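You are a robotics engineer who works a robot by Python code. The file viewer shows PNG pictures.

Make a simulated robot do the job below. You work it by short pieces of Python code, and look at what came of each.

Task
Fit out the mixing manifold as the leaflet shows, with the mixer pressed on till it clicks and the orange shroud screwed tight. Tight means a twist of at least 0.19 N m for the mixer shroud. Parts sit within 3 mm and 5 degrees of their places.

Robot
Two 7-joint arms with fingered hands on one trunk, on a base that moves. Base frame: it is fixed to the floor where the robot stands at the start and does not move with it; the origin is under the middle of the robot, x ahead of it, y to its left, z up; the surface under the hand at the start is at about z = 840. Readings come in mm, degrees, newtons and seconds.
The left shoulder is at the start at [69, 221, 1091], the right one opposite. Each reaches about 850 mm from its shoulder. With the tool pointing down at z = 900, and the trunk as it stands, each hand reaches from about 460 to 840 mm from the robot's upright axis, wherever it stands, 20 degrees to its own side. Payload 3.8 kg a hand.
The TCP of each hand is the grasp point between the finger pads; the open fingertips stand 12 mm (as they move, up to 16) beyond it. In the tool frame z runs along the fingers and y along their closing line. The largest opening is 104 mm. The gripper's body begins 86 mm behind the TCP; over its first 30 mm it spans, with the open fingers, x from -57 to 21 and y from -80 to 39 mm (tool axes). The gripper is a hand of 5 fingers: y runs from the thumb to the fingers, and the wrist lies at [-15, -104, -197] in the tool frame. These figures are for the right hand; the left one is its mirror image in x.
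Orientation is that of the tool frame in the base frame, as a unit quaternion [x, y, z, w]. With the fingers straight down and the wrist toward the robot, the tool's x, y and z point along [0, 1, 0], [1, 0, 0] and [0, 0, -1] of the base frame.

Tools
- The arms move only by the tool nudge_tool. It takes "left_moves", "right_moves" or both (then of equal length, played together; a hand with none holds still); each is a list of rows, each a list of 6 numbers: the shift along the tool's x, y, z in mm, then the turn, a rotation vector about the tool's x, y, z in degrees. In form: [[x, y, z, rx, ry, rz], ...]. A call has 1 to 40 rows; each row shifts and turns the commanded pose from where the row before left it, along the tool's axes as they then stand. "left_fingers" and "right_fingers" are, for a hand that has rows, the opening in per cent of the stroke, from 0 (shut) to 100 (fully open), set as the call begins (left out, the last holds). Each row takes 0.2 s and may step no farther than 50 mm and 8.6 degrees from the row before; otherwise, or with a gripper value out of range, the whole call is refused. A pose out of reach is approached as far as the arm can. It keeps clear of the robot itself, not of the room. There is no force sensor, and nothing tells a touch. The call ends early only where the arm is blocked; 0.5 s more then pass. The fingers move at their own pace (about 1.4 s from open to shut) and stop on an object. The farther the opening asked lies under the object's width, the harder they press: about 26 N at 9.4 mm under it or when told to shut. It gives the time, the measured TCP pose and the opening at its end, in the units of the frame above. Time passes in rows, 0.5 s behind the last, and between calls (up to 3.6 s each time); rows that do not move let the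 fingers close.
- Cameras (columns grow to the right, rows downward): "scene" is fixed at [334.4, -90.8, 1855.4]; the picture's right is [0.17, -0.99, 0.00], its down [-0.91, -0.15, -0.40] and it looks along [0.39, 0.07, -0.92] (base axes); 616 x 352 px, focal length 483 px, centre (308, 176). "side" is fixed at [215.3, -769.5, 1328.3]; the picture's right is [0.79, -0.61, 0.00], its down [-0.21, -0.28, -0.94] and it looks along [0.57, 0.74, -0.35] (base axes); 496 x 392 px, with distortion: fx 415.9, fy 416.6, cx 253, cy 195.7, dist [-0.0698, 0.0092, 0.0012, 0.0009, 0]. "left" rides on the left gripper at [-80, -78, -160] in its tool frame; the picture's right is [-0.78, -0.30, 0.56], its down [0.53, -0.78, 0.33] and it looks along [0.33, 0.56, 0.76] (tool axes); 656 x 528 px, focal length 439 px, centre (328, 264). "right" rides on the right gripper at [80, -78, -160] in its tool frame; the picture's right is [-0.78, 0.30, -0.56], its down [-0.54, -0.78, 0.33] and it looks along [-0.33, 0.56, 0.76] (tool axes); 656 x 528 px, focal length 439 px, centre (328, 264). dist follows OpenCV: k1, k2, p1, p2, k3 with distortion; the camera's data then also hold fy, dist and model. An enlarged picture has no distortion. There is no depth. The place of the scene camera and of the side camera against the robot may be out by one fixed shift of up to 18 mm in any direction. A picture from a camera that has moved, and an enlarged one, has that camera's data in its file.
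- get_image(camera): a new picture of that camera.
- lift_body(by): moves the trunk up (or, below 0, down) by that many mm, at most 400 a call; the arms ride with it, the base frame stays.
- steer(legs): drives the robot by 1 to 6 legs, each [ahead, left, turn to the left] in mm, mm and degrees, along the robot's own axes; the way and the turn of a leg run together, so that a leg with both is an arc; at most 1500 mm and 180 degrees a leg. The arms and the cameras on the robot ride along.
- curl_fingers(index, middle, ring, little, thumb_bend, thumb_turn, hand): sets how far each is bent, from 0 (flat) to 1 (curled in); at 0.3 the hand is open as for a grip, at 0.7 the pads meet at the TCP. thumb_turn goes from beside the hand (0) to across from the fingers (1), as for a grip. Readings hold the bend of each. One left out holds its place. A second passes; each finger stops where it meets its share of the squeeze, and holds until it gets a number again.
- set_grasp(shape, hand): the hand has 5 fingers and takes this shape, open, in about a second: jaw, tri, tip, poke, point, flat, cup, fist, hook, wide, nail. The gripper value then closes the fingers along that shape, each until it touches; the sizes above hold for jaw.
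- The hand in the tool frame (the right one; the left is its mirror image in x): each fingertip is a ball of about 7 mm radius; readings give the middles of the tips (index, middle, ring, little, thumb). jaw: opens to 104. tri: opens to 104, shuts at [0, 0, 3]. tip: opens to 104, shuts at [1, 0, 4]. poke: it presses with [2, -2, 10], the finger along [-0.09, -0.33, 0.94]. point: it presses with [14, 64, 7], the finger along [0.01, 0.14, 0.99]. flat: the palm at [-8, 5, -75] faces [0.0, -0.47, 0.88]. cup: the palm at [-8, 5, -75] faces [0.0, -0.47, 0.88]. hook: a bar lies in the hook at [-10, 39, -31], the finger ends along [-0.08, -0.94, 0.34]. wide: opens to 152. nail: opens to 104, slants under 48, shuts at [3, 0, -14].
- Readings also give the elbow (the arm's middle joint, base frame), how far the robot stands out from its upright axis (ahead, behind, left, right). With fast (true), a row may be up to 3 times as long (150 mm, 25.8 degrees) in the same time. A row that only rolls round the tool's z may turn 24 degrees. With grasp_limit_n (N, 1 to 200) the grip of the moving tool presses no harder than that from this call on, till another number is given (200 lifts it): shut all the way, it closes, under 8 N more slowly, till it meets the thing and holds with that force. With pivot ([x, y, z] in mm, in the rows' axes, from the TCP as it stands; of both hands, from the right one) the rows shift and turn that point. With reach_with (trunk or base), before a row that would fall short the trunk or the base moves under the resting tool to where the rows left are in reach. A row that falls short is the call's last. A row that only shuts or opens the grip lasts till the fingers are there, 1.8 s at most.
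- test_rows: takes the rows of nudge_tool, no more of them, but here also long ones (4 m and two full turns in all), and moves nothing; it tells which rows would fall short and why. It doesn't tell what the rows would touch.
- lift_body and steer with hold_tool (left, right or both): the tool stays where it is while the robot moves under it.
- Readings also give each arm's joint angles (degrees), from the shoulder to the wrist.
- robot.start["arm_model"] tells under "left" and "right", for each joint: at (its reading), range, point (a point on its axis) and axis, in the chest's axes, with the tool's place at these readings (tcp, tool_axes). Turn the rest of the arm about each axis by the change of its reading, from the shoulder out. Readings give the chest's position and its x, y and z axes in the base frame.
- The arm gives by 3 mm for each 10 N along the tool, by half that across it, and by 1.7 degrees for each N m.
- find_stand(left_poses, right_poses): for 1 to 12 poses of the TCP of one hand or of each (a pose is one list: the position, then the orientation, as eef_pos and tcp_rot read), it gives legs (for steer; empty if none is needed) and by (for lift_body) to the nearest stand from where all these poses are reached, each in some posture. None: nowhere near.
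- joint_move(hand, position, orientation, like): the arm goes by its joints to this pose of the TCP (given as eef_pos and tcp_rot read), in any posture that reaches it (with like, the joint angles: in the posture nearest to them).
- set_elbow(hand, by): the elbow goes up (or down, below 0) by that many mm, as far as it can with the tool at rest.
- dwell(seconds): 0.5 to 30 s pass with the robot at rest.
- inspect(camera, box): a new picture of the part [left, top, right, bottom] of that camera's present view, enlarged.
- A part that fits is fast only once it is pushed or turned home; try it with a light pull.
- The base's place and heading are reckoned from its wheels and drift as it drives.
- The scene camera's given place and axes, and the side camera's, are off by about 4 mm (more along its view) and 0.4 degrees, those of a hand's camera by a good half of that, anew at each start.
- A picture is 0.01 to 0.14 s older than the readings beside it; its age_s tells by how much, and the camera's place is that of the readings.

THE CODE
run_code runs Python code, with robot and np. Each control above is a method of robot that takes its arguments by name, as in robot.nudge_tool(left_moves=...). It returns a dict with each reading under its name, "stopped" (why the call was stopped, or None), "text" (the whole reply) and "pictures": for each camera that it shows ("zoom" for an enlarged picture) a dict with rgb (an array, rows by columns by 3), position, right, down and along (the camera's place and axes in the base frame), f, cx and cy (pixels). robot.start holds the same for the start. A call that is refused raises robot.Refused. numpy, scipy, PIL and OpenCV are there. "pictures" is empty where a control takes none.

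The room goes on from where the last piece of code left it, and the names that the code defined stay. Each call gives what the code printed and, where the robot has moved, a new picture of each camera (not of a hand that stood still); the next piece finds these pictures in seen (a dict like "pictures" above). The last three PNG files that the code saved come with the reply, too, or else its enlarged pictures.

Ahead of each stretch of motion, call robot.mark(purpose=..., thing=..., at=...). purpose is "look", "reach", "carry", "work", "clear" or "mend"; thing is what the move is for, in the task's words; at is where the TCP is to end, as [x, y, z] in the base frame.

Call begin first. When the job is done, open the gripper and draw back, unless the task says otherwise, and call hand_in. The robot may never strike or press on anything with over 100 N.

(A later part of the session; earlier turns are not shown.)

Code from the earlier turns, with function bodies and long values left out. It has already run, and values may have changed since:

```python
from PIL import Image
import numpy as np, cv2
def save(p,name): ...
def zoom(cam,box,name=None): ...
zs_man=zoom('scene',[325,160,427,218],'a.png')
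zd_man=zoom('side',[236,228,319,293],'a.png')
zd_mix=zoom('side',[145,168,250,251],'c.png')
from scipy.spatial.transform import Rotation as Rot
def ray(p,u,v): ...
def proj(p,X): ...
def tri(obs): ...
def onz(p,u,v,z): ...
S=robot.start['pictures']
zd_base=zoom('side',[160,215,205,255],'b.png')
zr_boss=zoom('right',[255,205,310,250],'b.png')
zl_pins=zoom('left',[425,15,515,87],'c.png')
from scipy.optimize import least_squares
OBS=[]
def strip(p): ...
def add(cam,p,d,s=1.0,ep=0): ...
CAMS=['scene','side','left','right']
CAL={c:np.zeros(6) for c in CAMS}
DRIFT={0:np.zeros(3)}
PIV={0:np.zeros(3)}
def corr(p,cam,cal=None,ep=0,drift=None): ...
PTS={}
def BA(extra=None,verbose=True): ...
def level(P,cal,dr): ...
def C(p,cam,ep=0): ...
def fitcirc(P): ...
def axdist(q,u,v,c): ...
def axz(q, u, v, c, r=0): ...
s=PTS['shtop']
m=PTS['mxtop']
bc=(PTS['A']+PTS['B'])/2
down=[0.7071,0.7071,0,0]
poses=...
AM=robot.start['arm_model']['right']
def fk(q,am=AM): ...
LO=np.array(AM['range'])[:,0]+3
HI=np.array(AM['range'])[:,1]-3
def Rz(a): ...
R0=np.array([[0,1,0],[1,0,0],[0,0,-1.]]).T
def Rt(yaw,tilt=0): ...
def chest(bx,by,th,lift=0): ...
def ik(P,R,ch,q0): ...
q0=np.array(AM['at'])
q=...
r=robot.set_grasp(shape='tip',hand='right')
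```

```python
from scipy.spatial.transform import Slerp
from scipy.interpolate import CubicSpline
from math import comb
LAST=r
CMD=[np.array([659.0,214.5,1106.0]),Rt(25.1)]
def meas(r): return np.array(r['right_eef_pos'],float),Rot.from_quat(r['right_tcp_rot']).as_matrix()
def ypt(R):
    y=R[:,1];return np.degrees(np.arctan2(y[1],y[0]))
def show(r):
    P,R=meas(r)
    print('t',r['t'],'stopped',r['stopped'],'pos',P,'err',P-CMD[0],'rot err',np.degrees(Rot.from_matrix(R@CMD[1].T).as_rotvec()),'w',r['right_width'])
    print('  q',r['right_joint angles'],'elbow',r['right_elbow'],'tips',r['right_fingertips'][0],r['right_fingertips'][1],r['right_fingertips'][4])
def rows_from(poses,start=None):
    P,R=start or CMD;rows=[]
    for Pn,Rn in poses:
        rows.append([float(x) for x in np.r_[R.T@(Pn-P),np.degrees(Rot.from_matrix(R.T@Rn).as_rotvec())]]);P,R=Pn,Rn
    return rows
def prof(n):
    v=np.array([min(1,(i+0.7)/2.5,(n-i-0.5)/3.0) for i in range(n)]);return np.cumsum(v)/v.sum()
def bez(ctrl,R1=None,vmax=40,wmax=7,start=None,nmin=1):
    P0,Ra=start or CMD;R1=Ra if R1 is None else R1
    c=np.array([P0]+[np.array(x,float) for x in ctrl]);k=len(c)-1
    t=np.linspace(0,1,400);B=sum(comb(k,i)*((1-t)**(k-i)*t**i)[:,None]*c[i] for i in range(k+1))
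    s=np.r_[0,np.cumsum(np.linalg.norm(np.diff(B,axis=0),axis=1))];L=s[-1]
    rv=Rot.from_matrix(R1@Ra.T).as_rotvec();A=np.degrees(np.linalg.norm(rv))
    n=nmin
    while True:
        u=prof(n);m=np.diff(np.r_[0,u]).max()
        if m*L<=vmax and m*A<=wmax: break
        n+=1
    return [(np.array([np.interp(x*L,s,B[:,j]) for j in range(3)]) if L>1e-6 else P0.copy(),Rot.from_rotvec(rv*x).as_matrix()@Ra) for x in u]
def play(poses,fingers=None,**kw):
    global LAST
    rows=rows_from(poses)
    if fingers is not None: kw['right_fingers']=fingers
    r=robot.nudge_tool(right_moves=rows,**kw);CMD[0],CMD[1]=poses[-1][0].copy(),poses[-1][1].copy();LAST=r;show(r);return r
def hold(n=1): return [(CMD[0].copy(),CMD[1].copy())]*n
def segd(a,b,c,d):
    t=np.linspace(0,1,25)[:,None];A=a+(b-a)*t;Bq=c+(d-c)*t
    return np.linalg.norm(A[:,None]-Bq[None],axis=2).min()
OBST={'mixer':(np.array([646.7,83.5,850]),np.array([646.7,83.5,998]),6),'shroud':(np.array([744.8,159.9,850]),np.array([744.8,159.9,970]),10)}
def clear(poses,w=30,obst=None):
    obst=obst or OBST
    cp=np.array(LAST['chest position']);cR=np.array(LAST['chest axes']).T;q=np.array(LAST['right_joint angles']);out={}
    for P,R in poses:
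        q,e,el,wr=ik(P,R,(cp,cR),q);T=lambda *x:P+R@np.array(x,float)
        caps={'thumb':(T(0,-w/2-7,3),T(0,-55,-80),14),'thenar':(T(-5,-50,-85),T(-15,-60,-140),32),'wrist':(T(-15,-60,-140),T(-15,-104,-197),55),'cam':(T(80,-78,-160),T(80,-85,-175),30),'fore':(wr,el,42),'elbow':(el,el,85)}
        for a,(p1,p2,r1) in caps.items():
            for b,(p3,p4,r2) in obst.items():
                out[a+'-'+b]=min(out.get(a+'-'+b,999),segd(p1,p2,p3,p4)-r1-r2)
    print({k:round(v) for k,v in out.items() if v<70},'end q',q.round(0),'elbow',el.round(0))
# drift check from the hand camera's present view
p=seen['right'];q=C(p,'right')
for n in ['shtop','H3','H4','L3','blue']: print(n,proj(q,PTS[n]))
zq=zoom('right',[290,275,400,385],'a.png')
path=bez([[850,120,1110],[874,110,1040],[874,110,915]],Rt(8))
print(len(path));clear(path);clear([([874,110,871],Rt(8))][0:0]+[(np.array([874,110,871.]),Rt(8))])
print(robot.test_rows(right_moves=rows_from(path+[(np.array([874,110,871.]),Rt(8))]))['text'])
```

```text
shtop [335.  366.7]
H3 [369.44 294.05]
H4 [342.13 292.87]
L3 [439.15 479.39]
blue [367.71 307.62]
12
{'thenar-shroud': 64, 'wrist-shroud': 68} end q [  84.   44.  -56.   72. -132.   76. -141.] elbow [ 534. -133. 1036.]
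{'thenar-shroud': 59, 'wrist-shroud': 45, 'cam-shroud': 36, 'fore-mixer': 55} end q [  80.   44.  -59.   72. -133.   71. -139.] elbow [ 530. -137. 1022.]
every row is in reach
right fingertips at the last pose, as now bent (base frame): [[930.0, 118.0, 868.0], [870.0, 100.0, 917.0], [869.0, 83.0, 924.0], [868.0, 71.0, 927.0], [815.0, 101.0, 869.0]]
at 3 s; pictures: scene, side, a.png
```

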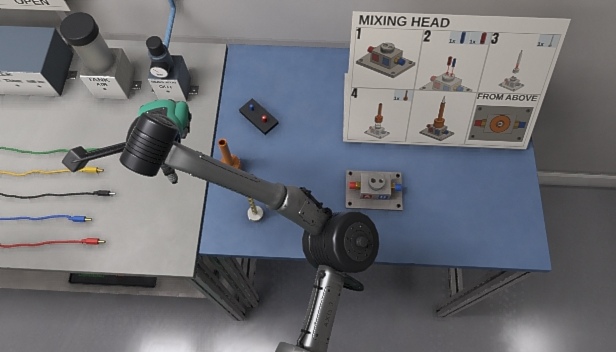

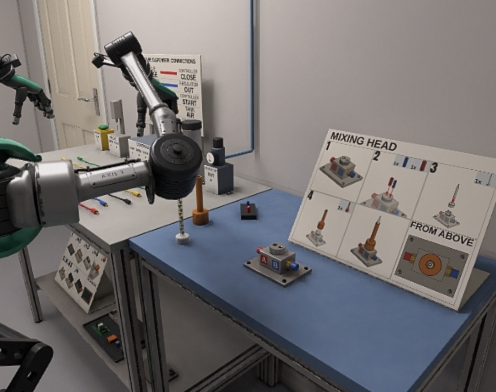

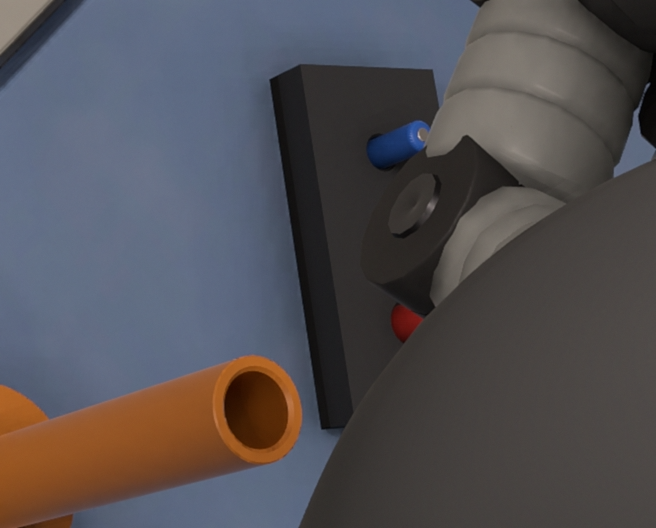

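```python
DRIFT[1]=np.zeros(3);PIV[1]=np.array([101.3,110.8,0])
add('right',zq,dict(shtop=(257.5,409.5),H4=(301,65),H3=(433,70),H4b=(270,79),H1b=(321,428),blue=(424,135)),4,1)
add('right',p,dict(L3=(437,473)),1.5,1)
BA(level)
def W2R(X,ep=1):
    d=DRIFT[ep];return Rz(-d[2])@(np.array(X,float)-[d[0],d[1],0]-PIV[ep])+PIV[ep]
for n in ['red','blue','A','B','mxtop','shtop']: print(n,PTS[n],W2R(PTS[n]))
```

```text
rms 0.5729417744252789
[('H1', 'scene', array([-2.2,  0.7])), ('pNL', 'right', array([ 1.2, -2.3]))]
scene [ 0.07  1.42  2.27  0.04 -0.32 -0.15]
side [ 0.51 -0.88  1.33  0.06 -0.24  0.23]
left [-1.72  0.48 -0.35  0.04  0.02 -0.04]
right [ 0.74  1.    2.33 -0.22  0.14  0.02]
shift [ -0.17   1.41 -13.27]
{0: array([0., 0., 0.]), 1: array([-0.64, -3.3 , -0.24])}
red [873.74 110.57 872.72] [874.36 117.05 872.72]
blue [898.65 146.42 872.7 ] [899.12 153.   872.7 ]
A [ 746.87 -153.95  899.17] [ 748.58 -147.99  899.17]
B [ 748.82 -169.79  899.16] [ 750.6  -163.82  899.16]
mxtop [ 646.6    83.59 1001.52] [ 647.34   89.14 1001.52]
shtop [744.61 159.93 975.26] [745.03 165.88 975.26]
at 3 s; pictures: none, as the robot has not moved
```

```python
g=W2R(PTS['red'])
robot.mark(purpose='reach',thing='red valve',at=[float(g[0]),float(g[1]),871])
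path=bez([[850,125,1110],[g[0],g[1],1040],[g[0],g[1],900]],Rt(8))
r=play(path,fingers=28)
```

```text
t 6.6 stopped None pos [873.7 115.2 900.3] err [-0.66 -1.85  0.3 ] rot err [-0.1   0.24 -0.3 ] w 32.6
  q [85.9, 44.3, -62.0, 71.9, -130.2, 73.5, -138.7] elbow [535.1, -134.1, 1040.5] tips [0.3, 22.2, 3.3] [-9.2, -4.0, -46.3] [-0.6, -23.7, 3.6]
at 7 s; pictures: scene, right, side
```

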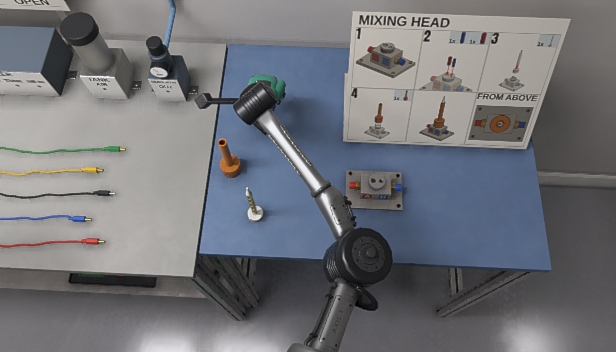

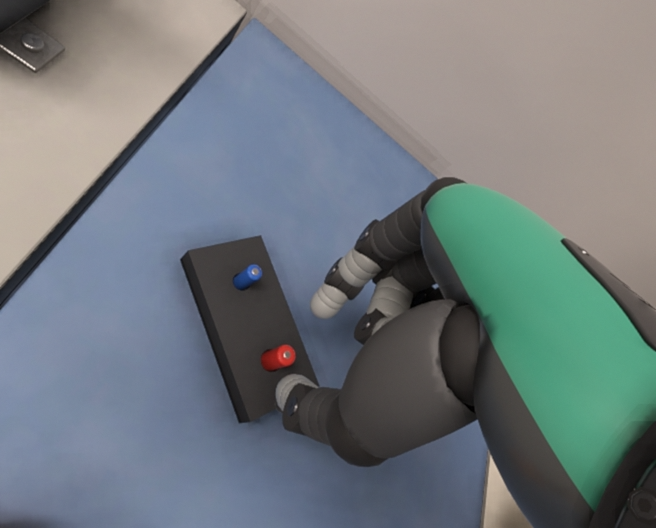

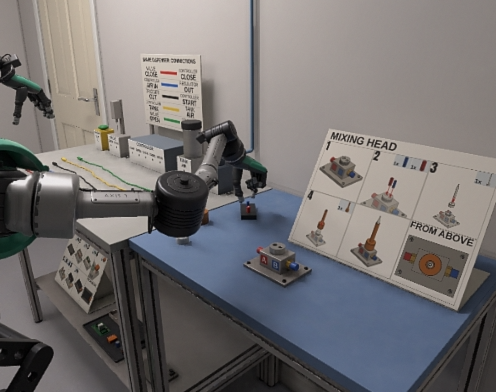

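```python
za=zoom('right',[170,225,370,430],'a.png')
zb=zoom('right',[250,275,360,415],'b.png')
zc=zoom('side',[207,160,290,225],'c.png')
q=C(za,'right',1)
for n in ['red','blue','H1','H1b','H3','H4','H4b']: print(n,proj(q,PTS[n]))
P,R=meas(LAST)
q=C(zb,'right',0)
for i in (0,4): print(proj(q,P+R@np.array(LAST['right_fingertips'][i])))
```

```text
red [370.76 334.23]
blue [288.14 118.73]
H1 [275.45 508.84]
H1b [245.79 511.54]
H3 [302.    25.23]
H4 [112.94  64.42]
H4b [91.62 86.35]
[423.15 119.7 ]
[304.75 475.97]
at 7 s; pictures: a.png, b.png, c.png
```

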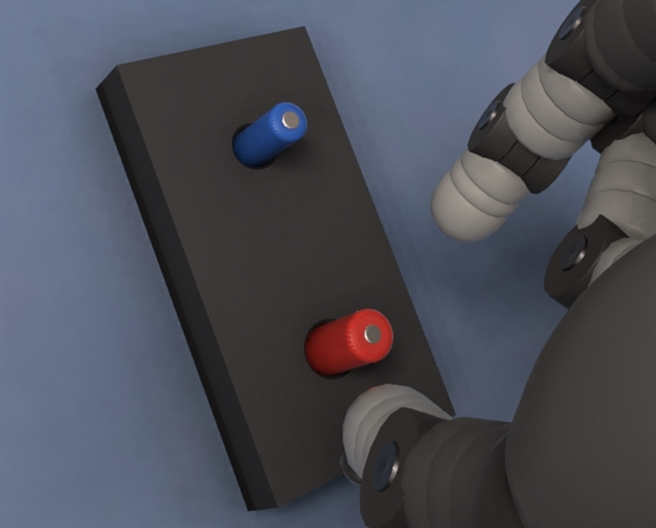

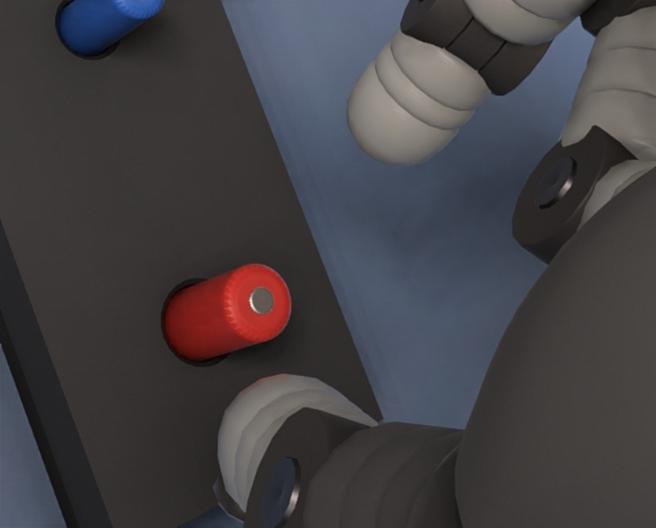

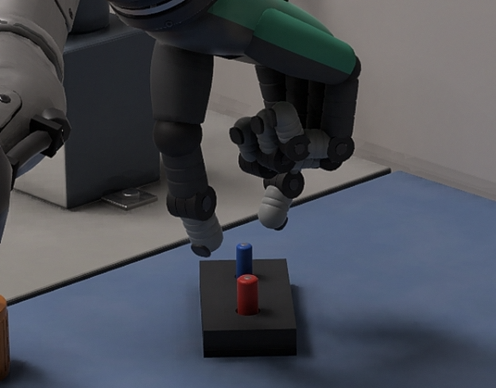

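```python
def up(p,box,k,name):
    im=Image.fromarray(np.asarray(p['rgb']).astype(np.uint8)).crop(box);im=im.resize((im.width*k,im.height*k),Image.BICUBIC)
    a=np.asarray(im).astype(float);a=255*(a/255)**0.7;im=Image.fromarray(a.astype(np.uint8))
    from PIL import ImageDraw
    d=ImageDraw.Draw(im)
    for x in range((box[0]//10+1)*10,box[2],10):
        d.line([((x-box[0]+.5)*k,0),((x-box[0]+.5)*k,6)],fill=(255,255,0))
        if x%20==0: d.text(((x-box[0])*k-8,8),str(x),fill=(255,255,0))
    for y in range((box[1]//10+1)*10,box[3],10):
        d.line([(0,(y-box[1]+.5)*k),(6,(y-box[1]+.5)*k)],fill=(255,255,0))
        if y%20==0: d.text((8,(y-box[1])*k-4),str(y),fill=(255,255,0))
    im.save(name)
up(zc,(160,160,320,330),4,'a.png')
q=C(zc,'side')
def R2W(X,ep=1):
    d=DRIFT[ep];return Rz(d[2])@(np.array(X,float)-PIV[ep])+PIV[ep]+[d[0],d[1],0]
for i in (0,4): print(proj(q,R2W(P+R@np.array(LAST['right_fingertips'][i]))))
print(proj(q,PTS['red']),proj(q,PTS['blue']))
X,e=tri([(C(zb,'right',1),402,111),(q,272,214)]);print(X,e,R.T@(W2R(X)-P))
X,e=tri([(C(zb,'right',1),261,300),(q,247.5,279)]);print(X,e,R.T@(W2R(X)-P))
```

```text
[280.82 219.6 ]
[212.79 245.23]
[247.41 277.66] [243.95 244.59]
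[892.68 115.76 899.13] [0.1, 0.1] [ 4.43 20.37  1.07]
[873.98 110.32 872.25] [0.3, 0.3] [ 1.49  1.23 28.04]
at 7 s; pictures: a.png
```

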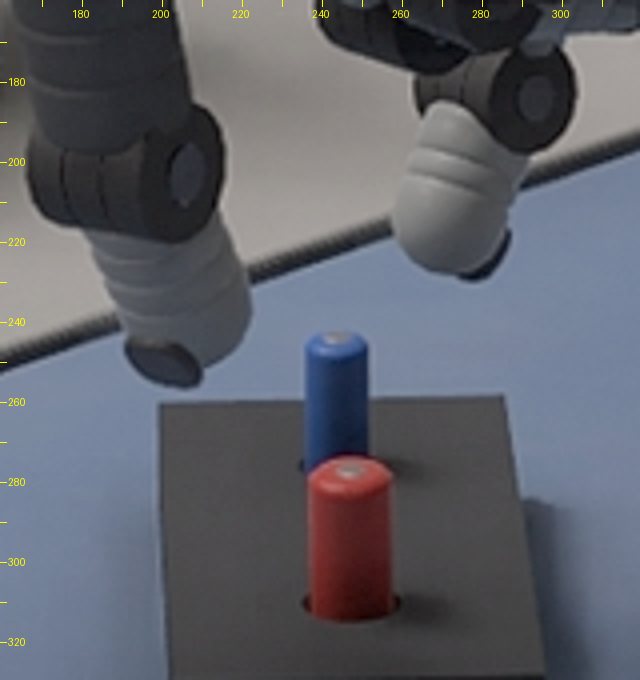

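```python
# general adjustment: static points, points fixed in the tool, noise of each hand pose
POSE={}   # id -> (P,R,epoch)
PN={}     # id -> 6 noise
OB=[]     # (name or tool point, cam, pic, u, v, sigma, pose id)
def newpose(k,r,ep=1):
    POSE[k]=(*meas(r),ep);PN[k]=np.zeros(6)
newpose('p0',robot.start,0);POSE['p1']=(np.array([659.0,213.8,1106.4]),Rot.from_quat([0.537,0.843,-0.001,-0.001]).as_matrix(),1);PN['p1']=np.zeros(6);newpose('p2',LAST)
for n,cam,p_,u,v,s,ep in OBS: OB.append((n,cam,p_,u,v,s,('p0' if ep==0 else 'p1') if cam=='right' else None))
def ad(cam,p,d,s,k=None):
    for n,(u,v) in d.items(): OB.append((n,cam,strip(p),u,v,s,k))
def xf(k,dr,pn):
    P,R,ep=POSE[k];Rn=Rot.from_rotvec(np.radians(pn[k][3:])).as_matrix();t=P+pn[k][:3]-Rn@P
    if ep:
        d=dr[ep];Q=Rz(d[2]);t=Q@(t-PIV[ep])+PIV[ep]+[d[0],d[1],0];Rn=Q@Rn
    return Rn,t
def cam_(p,cam,k,cal,dr,pn):
    q=corr(p,cam,cal,0,dr)
    if cam=='right' and k is not None:
        A,t=xf(k,dr,pn);q.update(position=A@q['position']+t,right=A@q['right'],down=A@q['down'],along=A@q['along'])
    return q
def K(p,cam,k=None): return cam_(p,cam,k,CAL,DRIFT,PN)
def hand(k):
    A,t=xf(k,DRIFT,PN);return A@POSE[k][0]+t,A@POSE[k][1]
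def BA2(extra=level,verbose=True):
    names=sorted({o[0] for o in OB if isinstance(o[0],str)});ks=sorted(POSE);eps=sorted(set(DRIFT)-{0})
    for n in names:
        if n not in PTS: PTS[n]=tri([(K(o[2],o[1],o[6]),o[3],o[4]) for o in OB if o[0]==n])[0]
    x0=np.concatenate([CAL[c] for c in CAMS]+[CAL['shift']]+[DRIFT[e] for e in eps]+[PN[k] for k in ks]+[PTS[n] for n in names])
    def unp(x):
        cal={c:x[6*i:6*i+6] for i,c in enumerate(CAMS)};cal['shift']=x[24:27];dr={0:np.zeros(3)};j=27;pn={}
        for e in eps: dr[e]=x[j:j+3];j+=3
        for k in ks: pn[k]=x[j:j+6];j+=6
        return cal,dr,pn,{n:x[j+3*i:j+3*i+3] for i,n in enumerate(names)}
    def res(x):
        cal,dr,pn,P=unp(x);r=[];cache={}
        for n,cam,p,u,v,s,k in OB:
            key=(cam,p['f'],p['cx'],p['cy'],k)
            if key not in cache: cache[key]=cam_(p,cam,k,cal,dr,pn)
            if isinstance(n,str): X=P[n]
            else:
                A,t=xf(k,dr,pn);X=A@(POSE[k][0]+POSE[k][1]@np.array(n))+t
            r+=list((proj(cache[key],X)-[u,v])/s)
        for c in CAMS: r+=list(cal[c]/(np.array([2.5,2.5,4,.25,.25,.25]) if c in('scene','side') else np.array([1.6,1.6,2.5,.17,.17,.17])))
        r+=list(cal['shift']/10)
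        for e in eps: r+=list(dr[e]/[6,6,0.6])
        for k in ks: r+=list(pn[k]/[.7,.7,.7,.12,.12,.12])
        if extra: r+=list(extra(P,cal,dr))
        return np.array(r)
    sol=least_squares(res,x0,loss='soft_l1',f_scale=2.0,max_nfev=25)
    cal,dr,pn,P=unp(sol.x);CAL.update(cal);DRIFT.update(dr);PN.update(pn);PTS.update(P)
    r=res(sol.x)[:2*len(OB)].reshape(-1,2)
    if verbose:
        print('rms',np.sqrt((r**2).mean()),[(o[0],o[1],o[6],rr.round(1)) for o,rr in zip(OB,r) if np.abs(rr).max()>1.8])
        print({k:v for k,v in CAL.items()});print(DRIFT,PN)
ad('right',za,dict(red=(372.5,333.5),blue=(291,120),H1=(277,507),H1b=(248,510),H3=(304,27),H4=(118,65),H4b=(96,89)),1.5,'p2')
ad('right',zb,{(0.3,22.2,3.3):(401,111)},4,'p2')
ad('side',zc,{(0.3,22.2,3.3):(272.5,213.5),(-0.6,-23.7,3.6):(206,237)},2,'p2')
BA2()
Ph,Rh=hand('p2')
for n in ['red','blue']: print(n,PTS[n],Rh.T@(PTS[n]-Ph))
X,e=tri([(K(zb,'right','p2'),401,111),(K(zc,'side'),272.5,213.5)]);print('index',Rh.T@(X-Ph),e)
print(PTS['H1b'],PTS['A'])
```

```text
rms 0.5500992899719861 [('H1', 'scene', None, array([-2.1,  0.9])), ('pNL', 'side', None, array([-1.9,  0.2])), ('pNL', 'right', 'p0', array([ 1.3, -2.3]))]
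{'scene': array([-0.34,  0.73,  1.01,  0.07, -0.33, -0.09]), 'side': array([ 0.64,  0.01, -0.05,  0.  , -0.15,  0.23]), 'left': array([-1.14,  0.05, -1.16,  0.07,  0.08, -0.01]), 'right': array([ 3.01,  2.  ,  3.03, -0.28,  0.13,  0.03]), 'shift': array([ -1.16,  -2.53, -12.17])}
{0: array([0., 0., 0.]), 1: array([-0.32, -3.22, -0.14])} {'p0': array([ 0.01, -0.08, -0.16, -0.05,  0.  , -0.05]), 'p1': array([-0.26, -0.14, -0.08,  0.  ,  0.05, -0.03]), 'p2': array([ 0.25,  0.1 ,  0.11, -0.  ,  0.  ,  0.02])}
red [876.36 108.19 870.24] [-2.3   2.56 30.16]
blue [901.47 144.26 870.21] [30.14 32.21 30.02]
index [ 0.51 22.26  3.52] [0.3, 0.3]
[845.3  101.85 839.32] [ 748.26 -157.59  897.27]
at 7 s; pictures: none, as the robot has not moved
```

```python
d=Rh.T@(PTS['red']-Ph)-np.array([0.5,0,-1.0])
tgt=CMD[0]+CMD[1]@d
r=play(bez([tgt+[0,0,14],tgt],vmax=12))
newpose('p3',r)
zb=zoom('right',[265,290,375,400],'b.png')
zc=zoom('side',[207,165,290,230],'c.png');up(zc,(160,160,320,330),4,'a.png')
```

```text
t 7.8 stopped None pos [876.1 112.9 868.9] err [-1.19 -1.74  0.06] rot err [-0.1   0.24 -0.3 ] w 32.6
  q [83.2, 44.3, -62.9, 71.0, -131.1, 69.9, -138.0] elbow [533.7, -135.2, 1029.6] tips [0.3, 22.2, 3.3] [-9.2, -4.0, -46.3] [-0.6, -23.7, 3.6]
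at 8 s; pictures: scene, right, side, b.png, c.png, a.png
```

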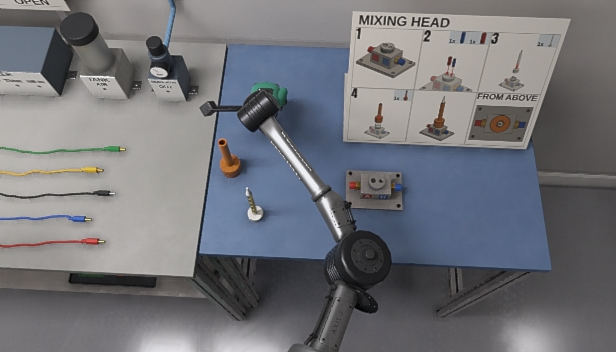

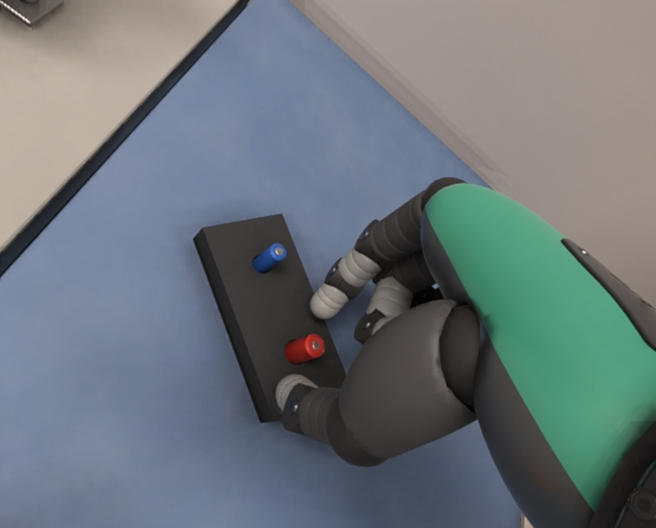

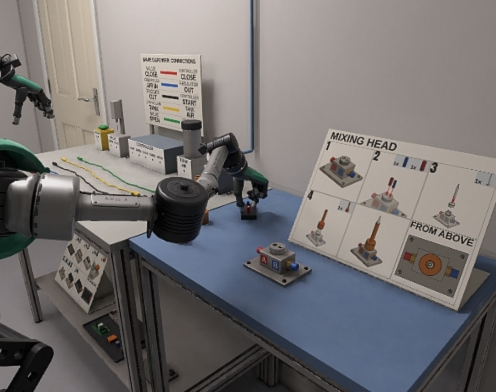

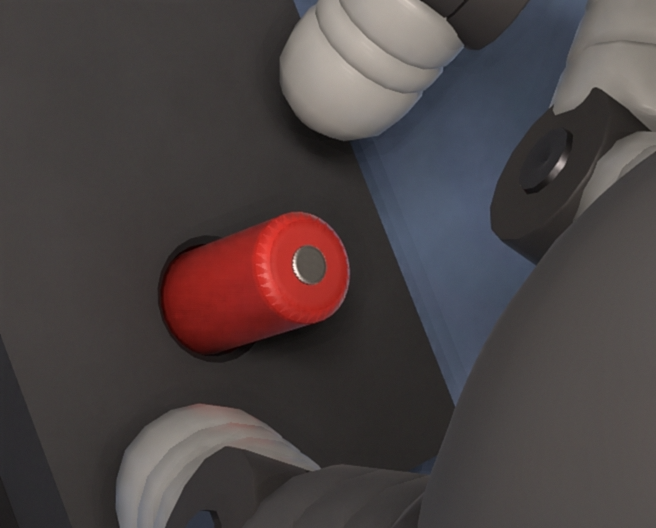

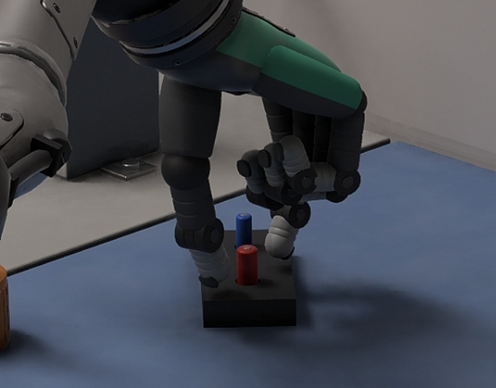

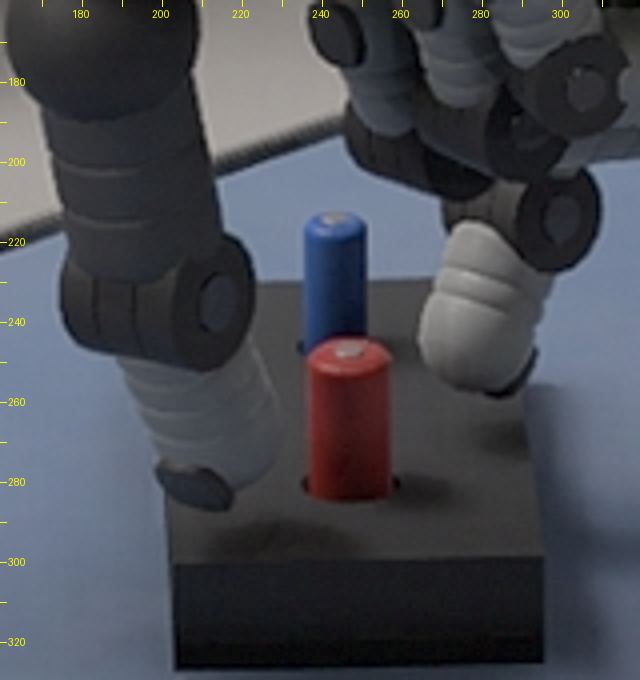

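```python
ad('right',zb,dict(red=(309,265)),2,'p3');ad('right',zb,{(0.3,22.2,3.3):(347,73)},5,'p3')
ad('right',seen['right'],dict(blue=(279,252),H3=(282,214),H4=(203,227.5),H4b=(193.5,239),H1b=(260,422.5)),0.8,'p3')
ad('side',zc,{(0.3,22.2,3.3):(279,244),(-0.6,-23.7,3.6):(213,267)},2,'p3')
BA2()
Ph,Rh=hand('p3');print(Rh.T@(PTS['red']-Ph))
```

```text
rms 0.5502272091575103 [('H1', 'scene', None, array([-2.1,  0.9])), ('pNL', 'side', None, array([-1.9,  0.2])), ('pNL', 'right', 'p0', array([ 1.3, -2.3]))]
{'scene': array([-0.45,  0.63,  0.71,  0.07, -0.34, -0.08]), 'side': array([ 0.7 ,  0.18, -0.28, -0.01, -0.15,  0.23]), 'left': array([-1.24,  0.1 , -1.33,  0.06,  0.06,  0.  ]), 'right': array([ 3.29,  1.79,  2.72, -0.32,  0.13,  0.03]), 'shift': array([ -1.42,  -3.04, -11.78])}
{0: array([0., 0., 0.]), 1: array([ 0.06, -3.62, -0.08])} {'p0': array([ 0.01, -0.09, -0.21, -0.05, -0.  , -0.05]), 'p1': array([-0.37, -0.14, -0.15,  0.01,  0.07, -0.04]), 'p2': array([ 0.18, -0.11, -0.22, -0.  , -0.  , -0.01]), 'p3': array([ 0.18,  0.2 ,  0.45, -0.01,  0.02,  0.03])}
[-0.24  0.37 -0.6 ]
at 8 s; pictures: none, as the robot has not moved
```

```python
r=play(hold(1),fingers=0,grasp_limit_n=15)
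newpose('p4',r)
zb=zoom('right',[265,290,375,400],'b.png')
zc=zoom('side',[207,165,290,230],'c.png');up(zc,(160,160,320,330),4,'a.png')
```

```text
t 10.0 stopped None pos [876.  112.8 868.9] err [-1.29 -1.84  0.06] rot err [-0.1   0.24 -0.3 ] w 8.8
  q [83.2, 44.3, -62.9, 71.0, -131.1, 69.9, -138.0] elbow [531.2, -136.5, 1029.4] tips [1.3, 7.6, 2.5] [-8.1, -5.1, -52.1] [-0.1, -11.2, 2.2]
at 10 s; pictures: scene, right, side, b.png, c.png, a.png
```

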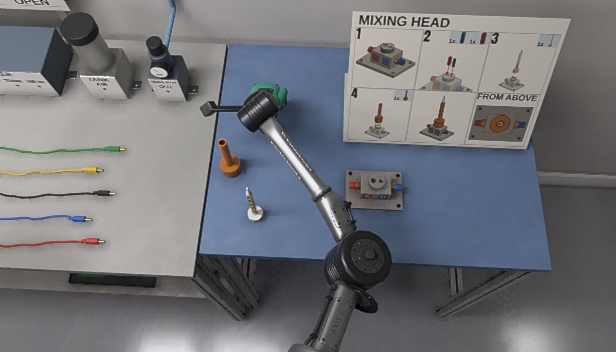

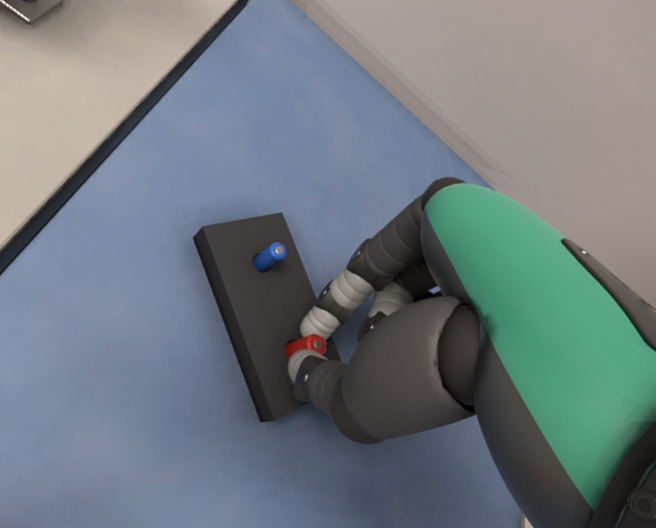

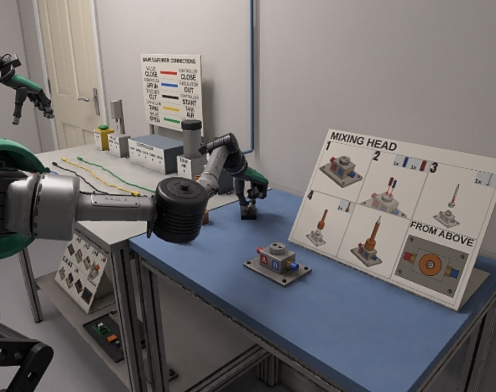

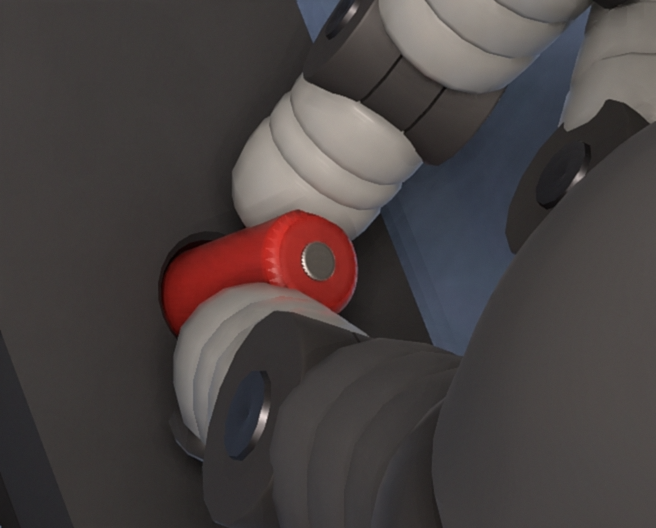

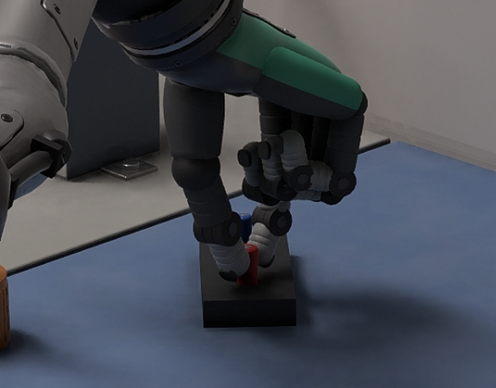

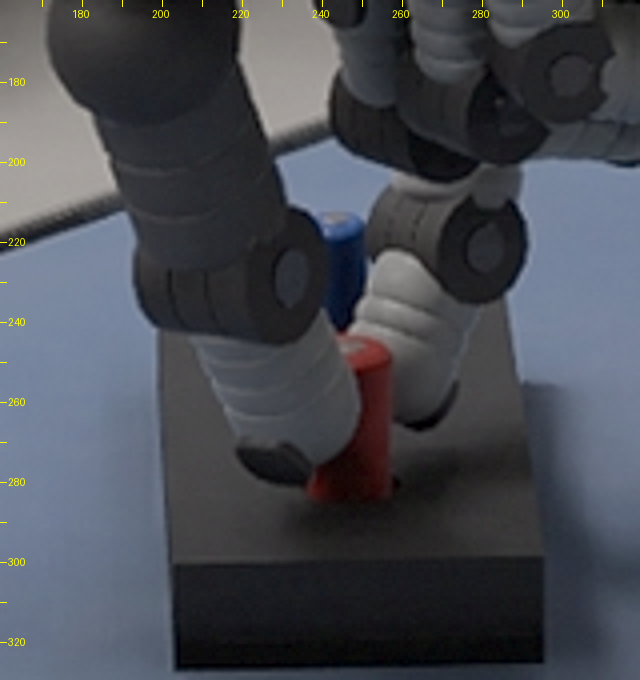

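```python
def cmd_for(Xw,k):
    # commanded position that brings the TCP to world point Xw, given that CMD belongs to pose k
    Ph,Rh=hand(k);return CMD[0]+Rz(-DRIFT[1][2])@(np.array(Xw)-Ph)
Ph,Rh=hand('p3')
hov=cmd_for(PTS['A']+[0,0,37],'p3');print(hov)
robot.mark(purpose='carry',thing='red valve',at=[float(hov[0]),float(hov[1]),905])
P0=CMD[0].copy()
lift=[(P0+[0,0,z],CMD[1]) for z in (3,9,17,28)]
car=bez([P0+[0,0,95],[hov[0]+20,hov[1]+30,975],hov],vmax=38,start=lift[-1])
clear(lift+car)
r=play(lift+car)
newpose('p5',r)
zb=zoom('right',[240,295,350,400],'b.png')
zc=zoom('side',[236,205,319,270],'c.png');up(zc,(170,140,330,310),4,'a.png')
```

```text
[ 749.76 -151.78  933.54]
{'thenar-shroud': 59, 'wrist-shroud': 45, 'cam-shroud': 39, 'fore-mixer': 56} end q [  77.  102.  -62.  108. -101.   59. -151.] elbow [ 358. -335. 1115.]
t 13.7 stopped None pos [ 747.2 -153.5  934.4] err [-2.56 -1.72  0.86] rot err [-0.1   0.24 -0.3 ] w 0.0
  q [73.8, 102.4, -59.0, 108.5, -100.7, 58.4, -150.3] elbow [355.4, -336.3, 1119.8] tips [1.9, 2.6, 3.5] [-8.5, -3.7, -53.1] [-1.6, -6.3, 2.5]
at 14 s; pictures: scene, right, side, b.png, c.png, a.png
```

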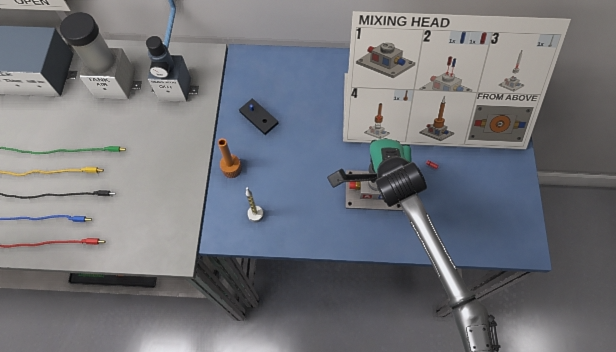

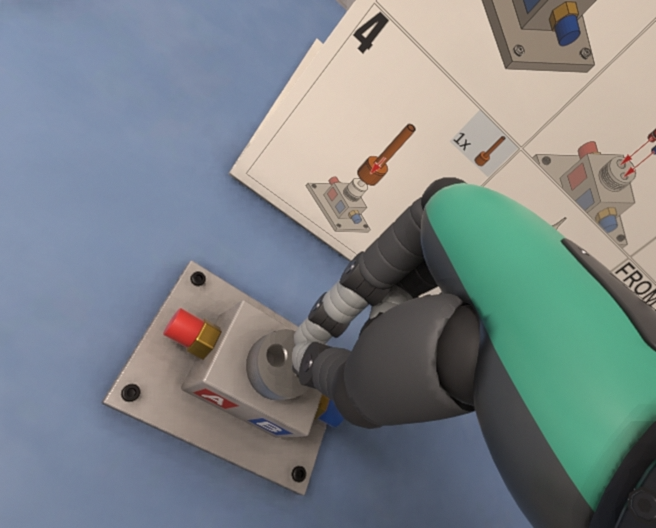

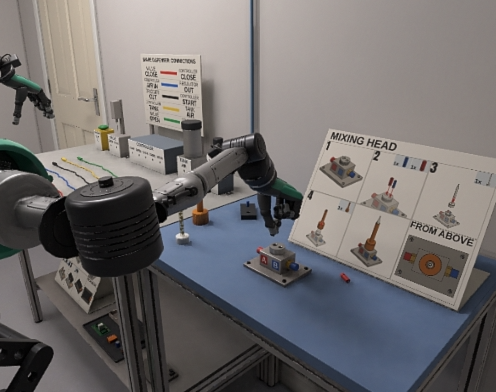

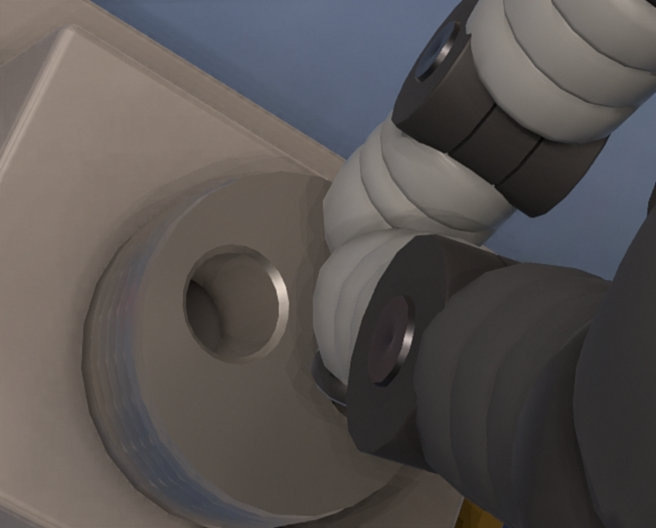

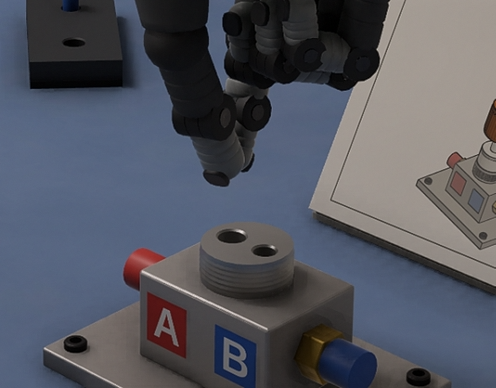

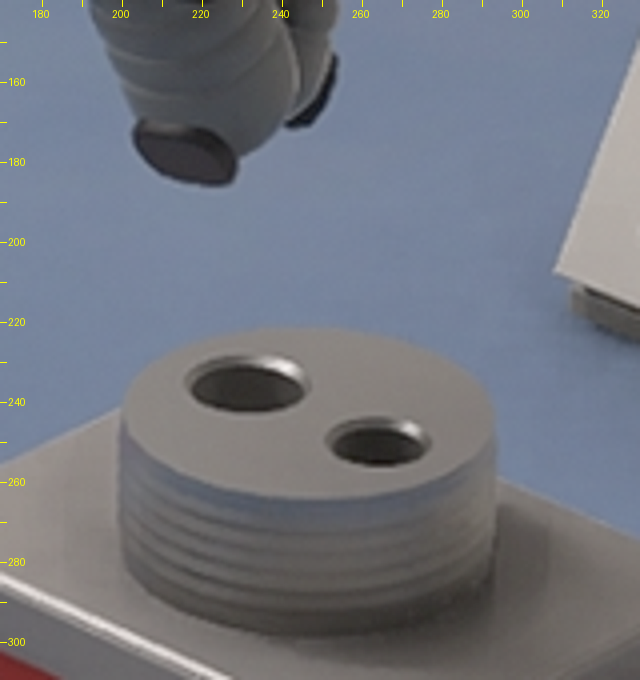

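```python
ze=zoom('scene',[402,147,462,181],'a.png')
zf=zoom('side',[320,258,372,299],'b.png')
zg=zoom('scene',[208,88,310,146],'c.png')
print(LAST['text'])
```

```text
t: 13.7
left_eef_pos: [439.7, 599.0, 1107.9]
left_tcp_rot: [0.538, 0.843, 0.0, 0.0]
left_width: 103.7
left_shape: jaw
left_bend: [0.3, 0.3, 0.3, 0.3, 0.3, 0.97]
left_fingertips: [[-6.0, 57.9, 3.1], [10.7, 59.1, 4.5], [28.6, 60.1, -0.2], [43.0, 56.9, -18.8], [-0.2, -59.0, 2.0]]
left_joint angles: [79.2, 50.2, -19.3, 107.9, 60.6, -114.4, 28.7]
left_elbow: [149.2, 617.9, 1037.7]
right_eef_pos: [747.2, -153.5, 934.4]
right_tcp_rot: [0.658, 0.753, -0.002, -0.001]
right_width: 0.0
right_shape: tip
right_bend: [0.7, 0.97, 0.99, 1.0, 0.71, 1.0]
right_fingertips: [[1.9, 2.6, 3.5], [-8.5, -3.7, -53.1], [-25.0, -6.3, -61.8], [-35.8, -7.5, -67.3], [-1.6, -6.3, 2.5]]
right_joint angles: [73.8, 102.4, -59.0, 108.5, -100.7, 58.4, -150.3]
right_elbow: [355.4, -336.3, 1119.8]
right joints allow a turn about the tool's z of: [80.0, -10.0]
trunk travel left (down, up): [-175.0, 281.0]
robot x, y, heading: [101.3, 110.8, 25.1]
stands out: [590.0, 374.0, 518.0, 579.0]
chest position: [128.1, 123.6, 1097.0]
chest axes: [[0.8867, 0.4128, -0.2082], [-0.422, 0.9066, 0.0], [0.1887, 0.0878, 0.9781]]
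at 14 s; pictures: a.png, b.png, c.png
```

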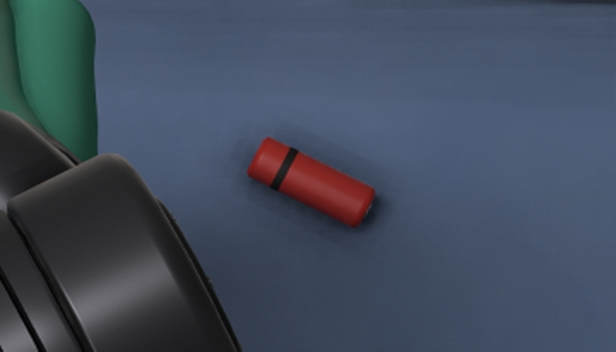

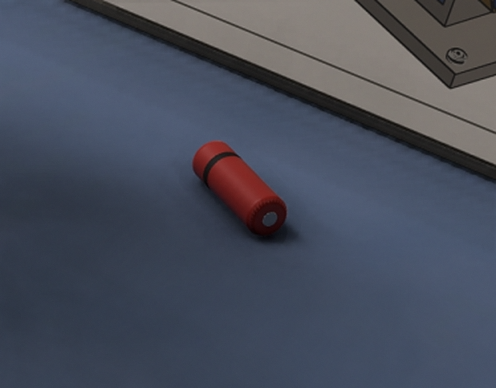

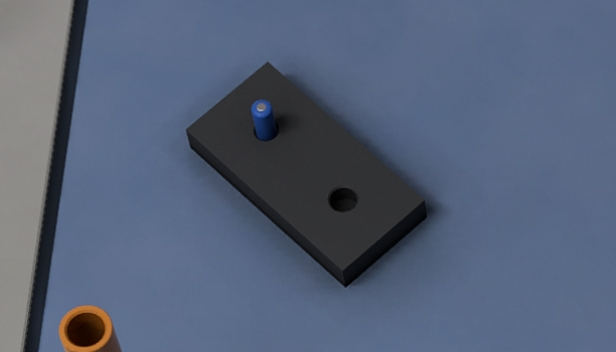

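```python
qe=K(ze,'scene');qf=K(zf,'side')
print('top',tri([(qe,369,209),(qf,269.5,219)]))
print('ring',tri([(qe,285,169),(qf,222,172)]))
zt=839.6+5
print(onz(qe,368,208,zt),onz(qe,257,156,zt),onz(qe,285,169,zt))
ze2=zoom('scene',[402,147,462,181],'a.png')
print(np.abs(ze2['rgb'].astype(int)-ze['rgb'].astype(int)).mean())
for n in ['L3','L1','L2','pFR','pNR','pFL','A','B']: print(n,PTS[n])
qs=K(S['scene'],'scene')
print('leaf bottom',[onz(qs,u,v,845) for u,v in [(343,141),(432,145),(527,149)]])
print('inlet B',tri([(K(zs_man,'scene'),462,166),(K(zd_man,'side'),362,235)]))
```

```text
top (array([ 829.1 , -301.73,  843.52]), [0.1, 0.1])
ring (array([ 835.39, -282.62,  844.07]), [0.2, 0.2])
[ 828.89 -301.35  844.6 ] [ 837.47 -276.3   844.6 ] [ 835.33 -282.64  844.6 ]
0.8012024670405352
L3 [859.68 -80.14 841.74]
L1 [1007.42  -62.03 1104.12]
L2 [1058.42 -479.86 1104.57]
pFR [ 801.2  -221.41  846.39]
pNR [ 712.27 -231.76  846.36]
pFL [786.   -98.57 846.36]
A [ 748.45 -157.84  897.05]
B [ 750.4  -173.78  897.04]
leaf bottom [array([858.61, -80.14, 845.  ]), array([ 882.76, -284.31,  845.  ]), array([ 908.99, -500.14,  845.  ])]
inlet B (array([ 755.53, -221.72,  866.87]), [0.5, 0.5])
at 14 s; pictures: a.png
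```

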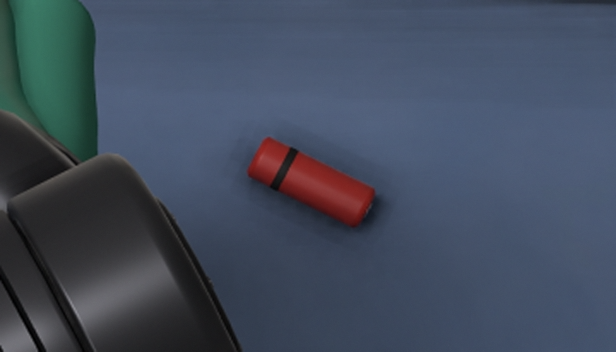

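```python
ch=(np.array(LAST['chest position']),np.array(LAST['chest axes']).T);qn=np.array(LAST['right_joint angles'])
def track(Pa,ya,ta,Pb,yb,tb,q,n=8):
    worst=0
    for s in np.linspace(0,1,n+1)[1:]:
        q,e,el,w=ik(np.array(Pa)+(np.array(Pb)-Pa)*s,Rt(ya+(yb-ya)*s,ta+(tb-ta)*s),ch,q);worst=max(worst,e)
    return q,worst,el,w
Pp=np.array([834,-285,848.])
for tp in (0,30,40):
    q,e,el,w=track([747,-153,934],8,0,Pp,-18,tp,qn);print('pick',tp,q.round(0),round(e,1),el.round(0),w.round(0))
q30=track([747,-153,934],8,0,Pp,-18,30,qn)[0]
for ti in (-50,-60,-75):
    for yw in (-45,-20,0,20,45,70,90):
        q,e,el,w=track(Pp,-18,30,[748,-153,915],yw,ti,q30)
        print(ti,yw,q.round(0),round(e,1),'el',el.round(0),'wr',w.round(0),'cam',(np.array([748,-153,915])+Rt(yw,ti)@[80,-78,-160]).round(0))
```

```text
pick 0 [  69.   90.  -64.   78. -112.   52. -139.] 0.0 [ 406. -313. 1085.] [ 730. -267. 1045.]
pick 30 [  73.   96.  -78.   71.  -59.   32. -167.] 0.0 [ 383. -325. 1094.] [ 700. -359. 1011.]
pick 40 [ 154.  104. -144.   69.  -67.   39. -169.] 5.2 [ 366. -327. 1032.] [ 688. -380.  992.]
-50 -45 [ 125.   50. -133.   76. -112.  112. -112.] 0.0 el [ 523. -167. 1152.] wr [ 774.   21. 1053.] cam [816.  25. 957.]
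-50 -20 [ 107.   68. -102.   99. -141.  112. -129.] 0.0 el [ 491. -237. 1096.] wr [ 698.   16. 1053.] cam [734.  37. 957.]
-50 0 [  77.   78.  -68.  113. -154.  102. -145.] 0.0 el [ 451. -279. 1061.] wr [ 643.  -12. 1053.] cam [670.  21. 957.]
-50 20 [  71.   91.  -66.  124. -153.   81. -152.] 0.0 el [ 402. -315. 1089.] wr [ 601.  -56. 1053.] cam [615. -16. 957.]
-50 45 [  72.  107.  -71.  128. -149.   47. -164.] 0.0 el [ 335. -341. 1127.] wr [ 574. -127. 1053.] cam [570. -85. 957.]
-50 70 [  45.  122.  -57.  122. -147.    5. -169.] 30.2 el [ 315. -322. 1208.] wr [ 579. -203. 1053.] cam [ 558. -167.  957.]
-50 90 [  33.  124.  -54.  110. -155.  -24. -169.] 59.6 el [ 332. -308. 1228.] wr [ 607. -257. 1053.] cam [ 574. -231.  957.]
-60 -45 [ 124.   41. -142.   69. -106.  112. -118.] 0.0 el [ 535. -128. 1155.] wr [ 790.   36. 1027.] cam [819.  28. 926.]
-60 -20 [ 120.   59. -124.   95. -136.  112. -127.] 0.0 el [ 508. -207. 1127.] wr [ 706.   36. 1027.] cam [736.  41. 926.]
-60 0 [  83.   74.  -79.  112. -161.  107. -147.] 0.0 el [ 465. -265. 1059.] wr [ 643.   10. 1027.] cam [670.  26. 926.]
-60 20 [ 144.   86. -144.  124. -161.   87. -150.] 1.6 el [ 420. -304. 1097.] wr [ 595.  -34. 1028.] cam [614. -12. 926.]
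-60 45 [ 100.  106.  -98.  130. -161.   54. -169.] 9.6 el [ 333. -344. 1087.] wr [ 563. -113. 1037.] cam [567. -82. 926.]
-60 70 [  65.  117.  -73.  125. -161.   12. -169.] 17.1 el [ 297. -342. 1163.] wr [ 564. -195. 1038.] cam [ 554. -165.  926.]
-60 90 [  46.  121.  -61.  113. -161.  -19. -169.] 43.1 el [ 314. -324. 1204.] wr [ 597. -252. 1051.] cam [ 569. -231.  926.]
-75 -45 [ 114.   33. -144.   53. -108.  112. -132.] 24.7 el [ 548.  -82. 1118.] wr [818.  45. 979.] cam [817.  26. 879.]
-75 -20 [ 125.   46. -142.   89. -129.  112. -127.] 0.0 el [ 528. -154. 1151.] wr [714.  58. 980.] cam [735.  38. 879.]
-75 0 [ 110.   67. -118.  108. -161.  111. -143.] 0.0 el [ 492. -235. 1095.] wr [643.  34. 980.] cam [670.  22. 879.]
-75 20 [ 135.   70. -144.  119. -161.   96. -144.] 29.4 el [ 470. -257. 1133.] wr [605.  10. 995.] cam [615. -15. 879.]
-75 45 [ -12.  144.  -13.  130. -161.   66. -113.] 54.2 el [ 442. -170. 1289.] wr [ 563.  -44. 1010.] cam [569. -84. 879.]
-75 70 [  60.  118.  -65.  127. -161.   18. -169.] 75.2 el [ 300. -338. 1176.] wr [ 564. -178. 1060.] cam [ 557. -166.  879.]
-75 90 [  51.  121.  -61.  115. -161.  -15. -169.] 92.1 el [ 304. -329. 1199.] wr [ 593. -242. 1068.] cam [ 573. -231.  879.]
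at 14 s; pictures: none, as the robot has not moved
```

```python
ad('right',zb,dict(A=(236,303.5)),2,'p5')
ad('right',seen['right'],dict(bFL=(198,278),bNL=(130.5,392),bNR=(299,473.5),pFL=(192,261),pNL=(104,403),L3=(229,173)),0.8,'p5')
ad('side',zc,dict(A=(231.5,235.5),B=(264,250)),1)
BA2()
Ph,Rh=hand('p5')
hov=cmd_for(PTS['blue']+[0,0,26],'p5');print(hov)
robot.mark(purpose='reach',thing='blue valve',at=[float(hov[0]),float(hov[1]),868])
r=robot.set_grasp(shape='tri',hand='right');print(r['right_fingertips'],r['right_bend'])
path=bez([[790,-60,975],[hov[0]-8,hov[1]-15,965],hov],Rt(8),vmax=42)
clear(path)
r=play(path,fingers=24)
print(r['right_fingertips'],r['right_bend'])
newpose('p6',r)
zb=zoom('right',[235,270,385,420],'b.png')
zc=zoom('side',[207,160,290,225],'c.png');up(zc,(160,140,320,330),4,'a.png')
```

```text
rms 0.548381761170482 [('H1', 'scene', None, array([-2.2,  0.9])), ('pNL', 'right', 'p0', array([ 1.9, -2.1]))]
{'scene': array([-0.63,  0.75,  0.78,  0.07, -0.33, -0.09]), 'side': array([ 0.9 ,  0.12, -0.47, -0.02, -0.16,  0.23]), 'left': array([-1.31,  0.08, -1.29,  0.07,  0.06,  0.01]), 'right': array([ 3.25,  1.81,  2.68, -0.31,  0.14,  0.03]), 'shift': array([ -1.33,  -3.  , -11.48])}
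{0: array([0., 0., 0.]), 1: array([ 0.07, -2.71, -0.15])} {'p0': array([ 0.  , -0.1 , -0.21, -0.05, -0.  , -0.04]), 'p1': array([-0.4 , -0.17, -0.16,  0.01,  0.07, -0.04]), 'p2': array([ 0.2 , -0.11, -0.2 , -0.01,  0.  ,  0.  ]), 'p3': array([ 0.2 ,  0.2 ,  0.47, -0.02,  0.03,  0.04]), 'p4': array([ 0.,  0.,  0.,  0., -0.,  0.]), 'p5': array([-0.01,  0.04, -0.03,  0.01, -0.01, -0.04])}
[904.29 150.77 895.1 ]
[[7.5, 51.5, 5.2], [-8.3, 54.9, 4.4], [-24.9, -7.5, -58.0], [-36.2, -7.9, -63.6], [-0.3, -56.1, 2.3]] [0.34, 0.33, 0.97, 0.98, 0.34, 0.97]
{'wrist-shroud': 60, 'fore-mixer': 51} end q [  90.   34.  -64.   56. -131.   70. -143.] elbow [ 546.  -80. 1046.]
t 18.0 stopped None pos [901.7 149.5 895.2] err [-2.59 -1.27  0.1 ] rot err [-0.18  0.31 -0.3 ] w 26.3
  q [88.1, 33.0, -60.4, 55.9, -133.5, 70.8, -143.6] elbow [545.5, -76.3, 1041.8] tips [9.4, 18.8, 3.9] [-10.1, 18.4, 4.5] [0.2, -21.1, 3.4]
[[9.4, 18.8, 3.9], [-10.1, 18.4, 4.5], [-25.4, -6.7, -54.8], [-35.3, -9.0, -61.7], [0.2, -21.1, 3.4]] [0.61, 0.61, 0.95, 0.96, 0.6, 1.0]
at 18 s; pictures: scene, right, side, b.png, c.png, a.png
```

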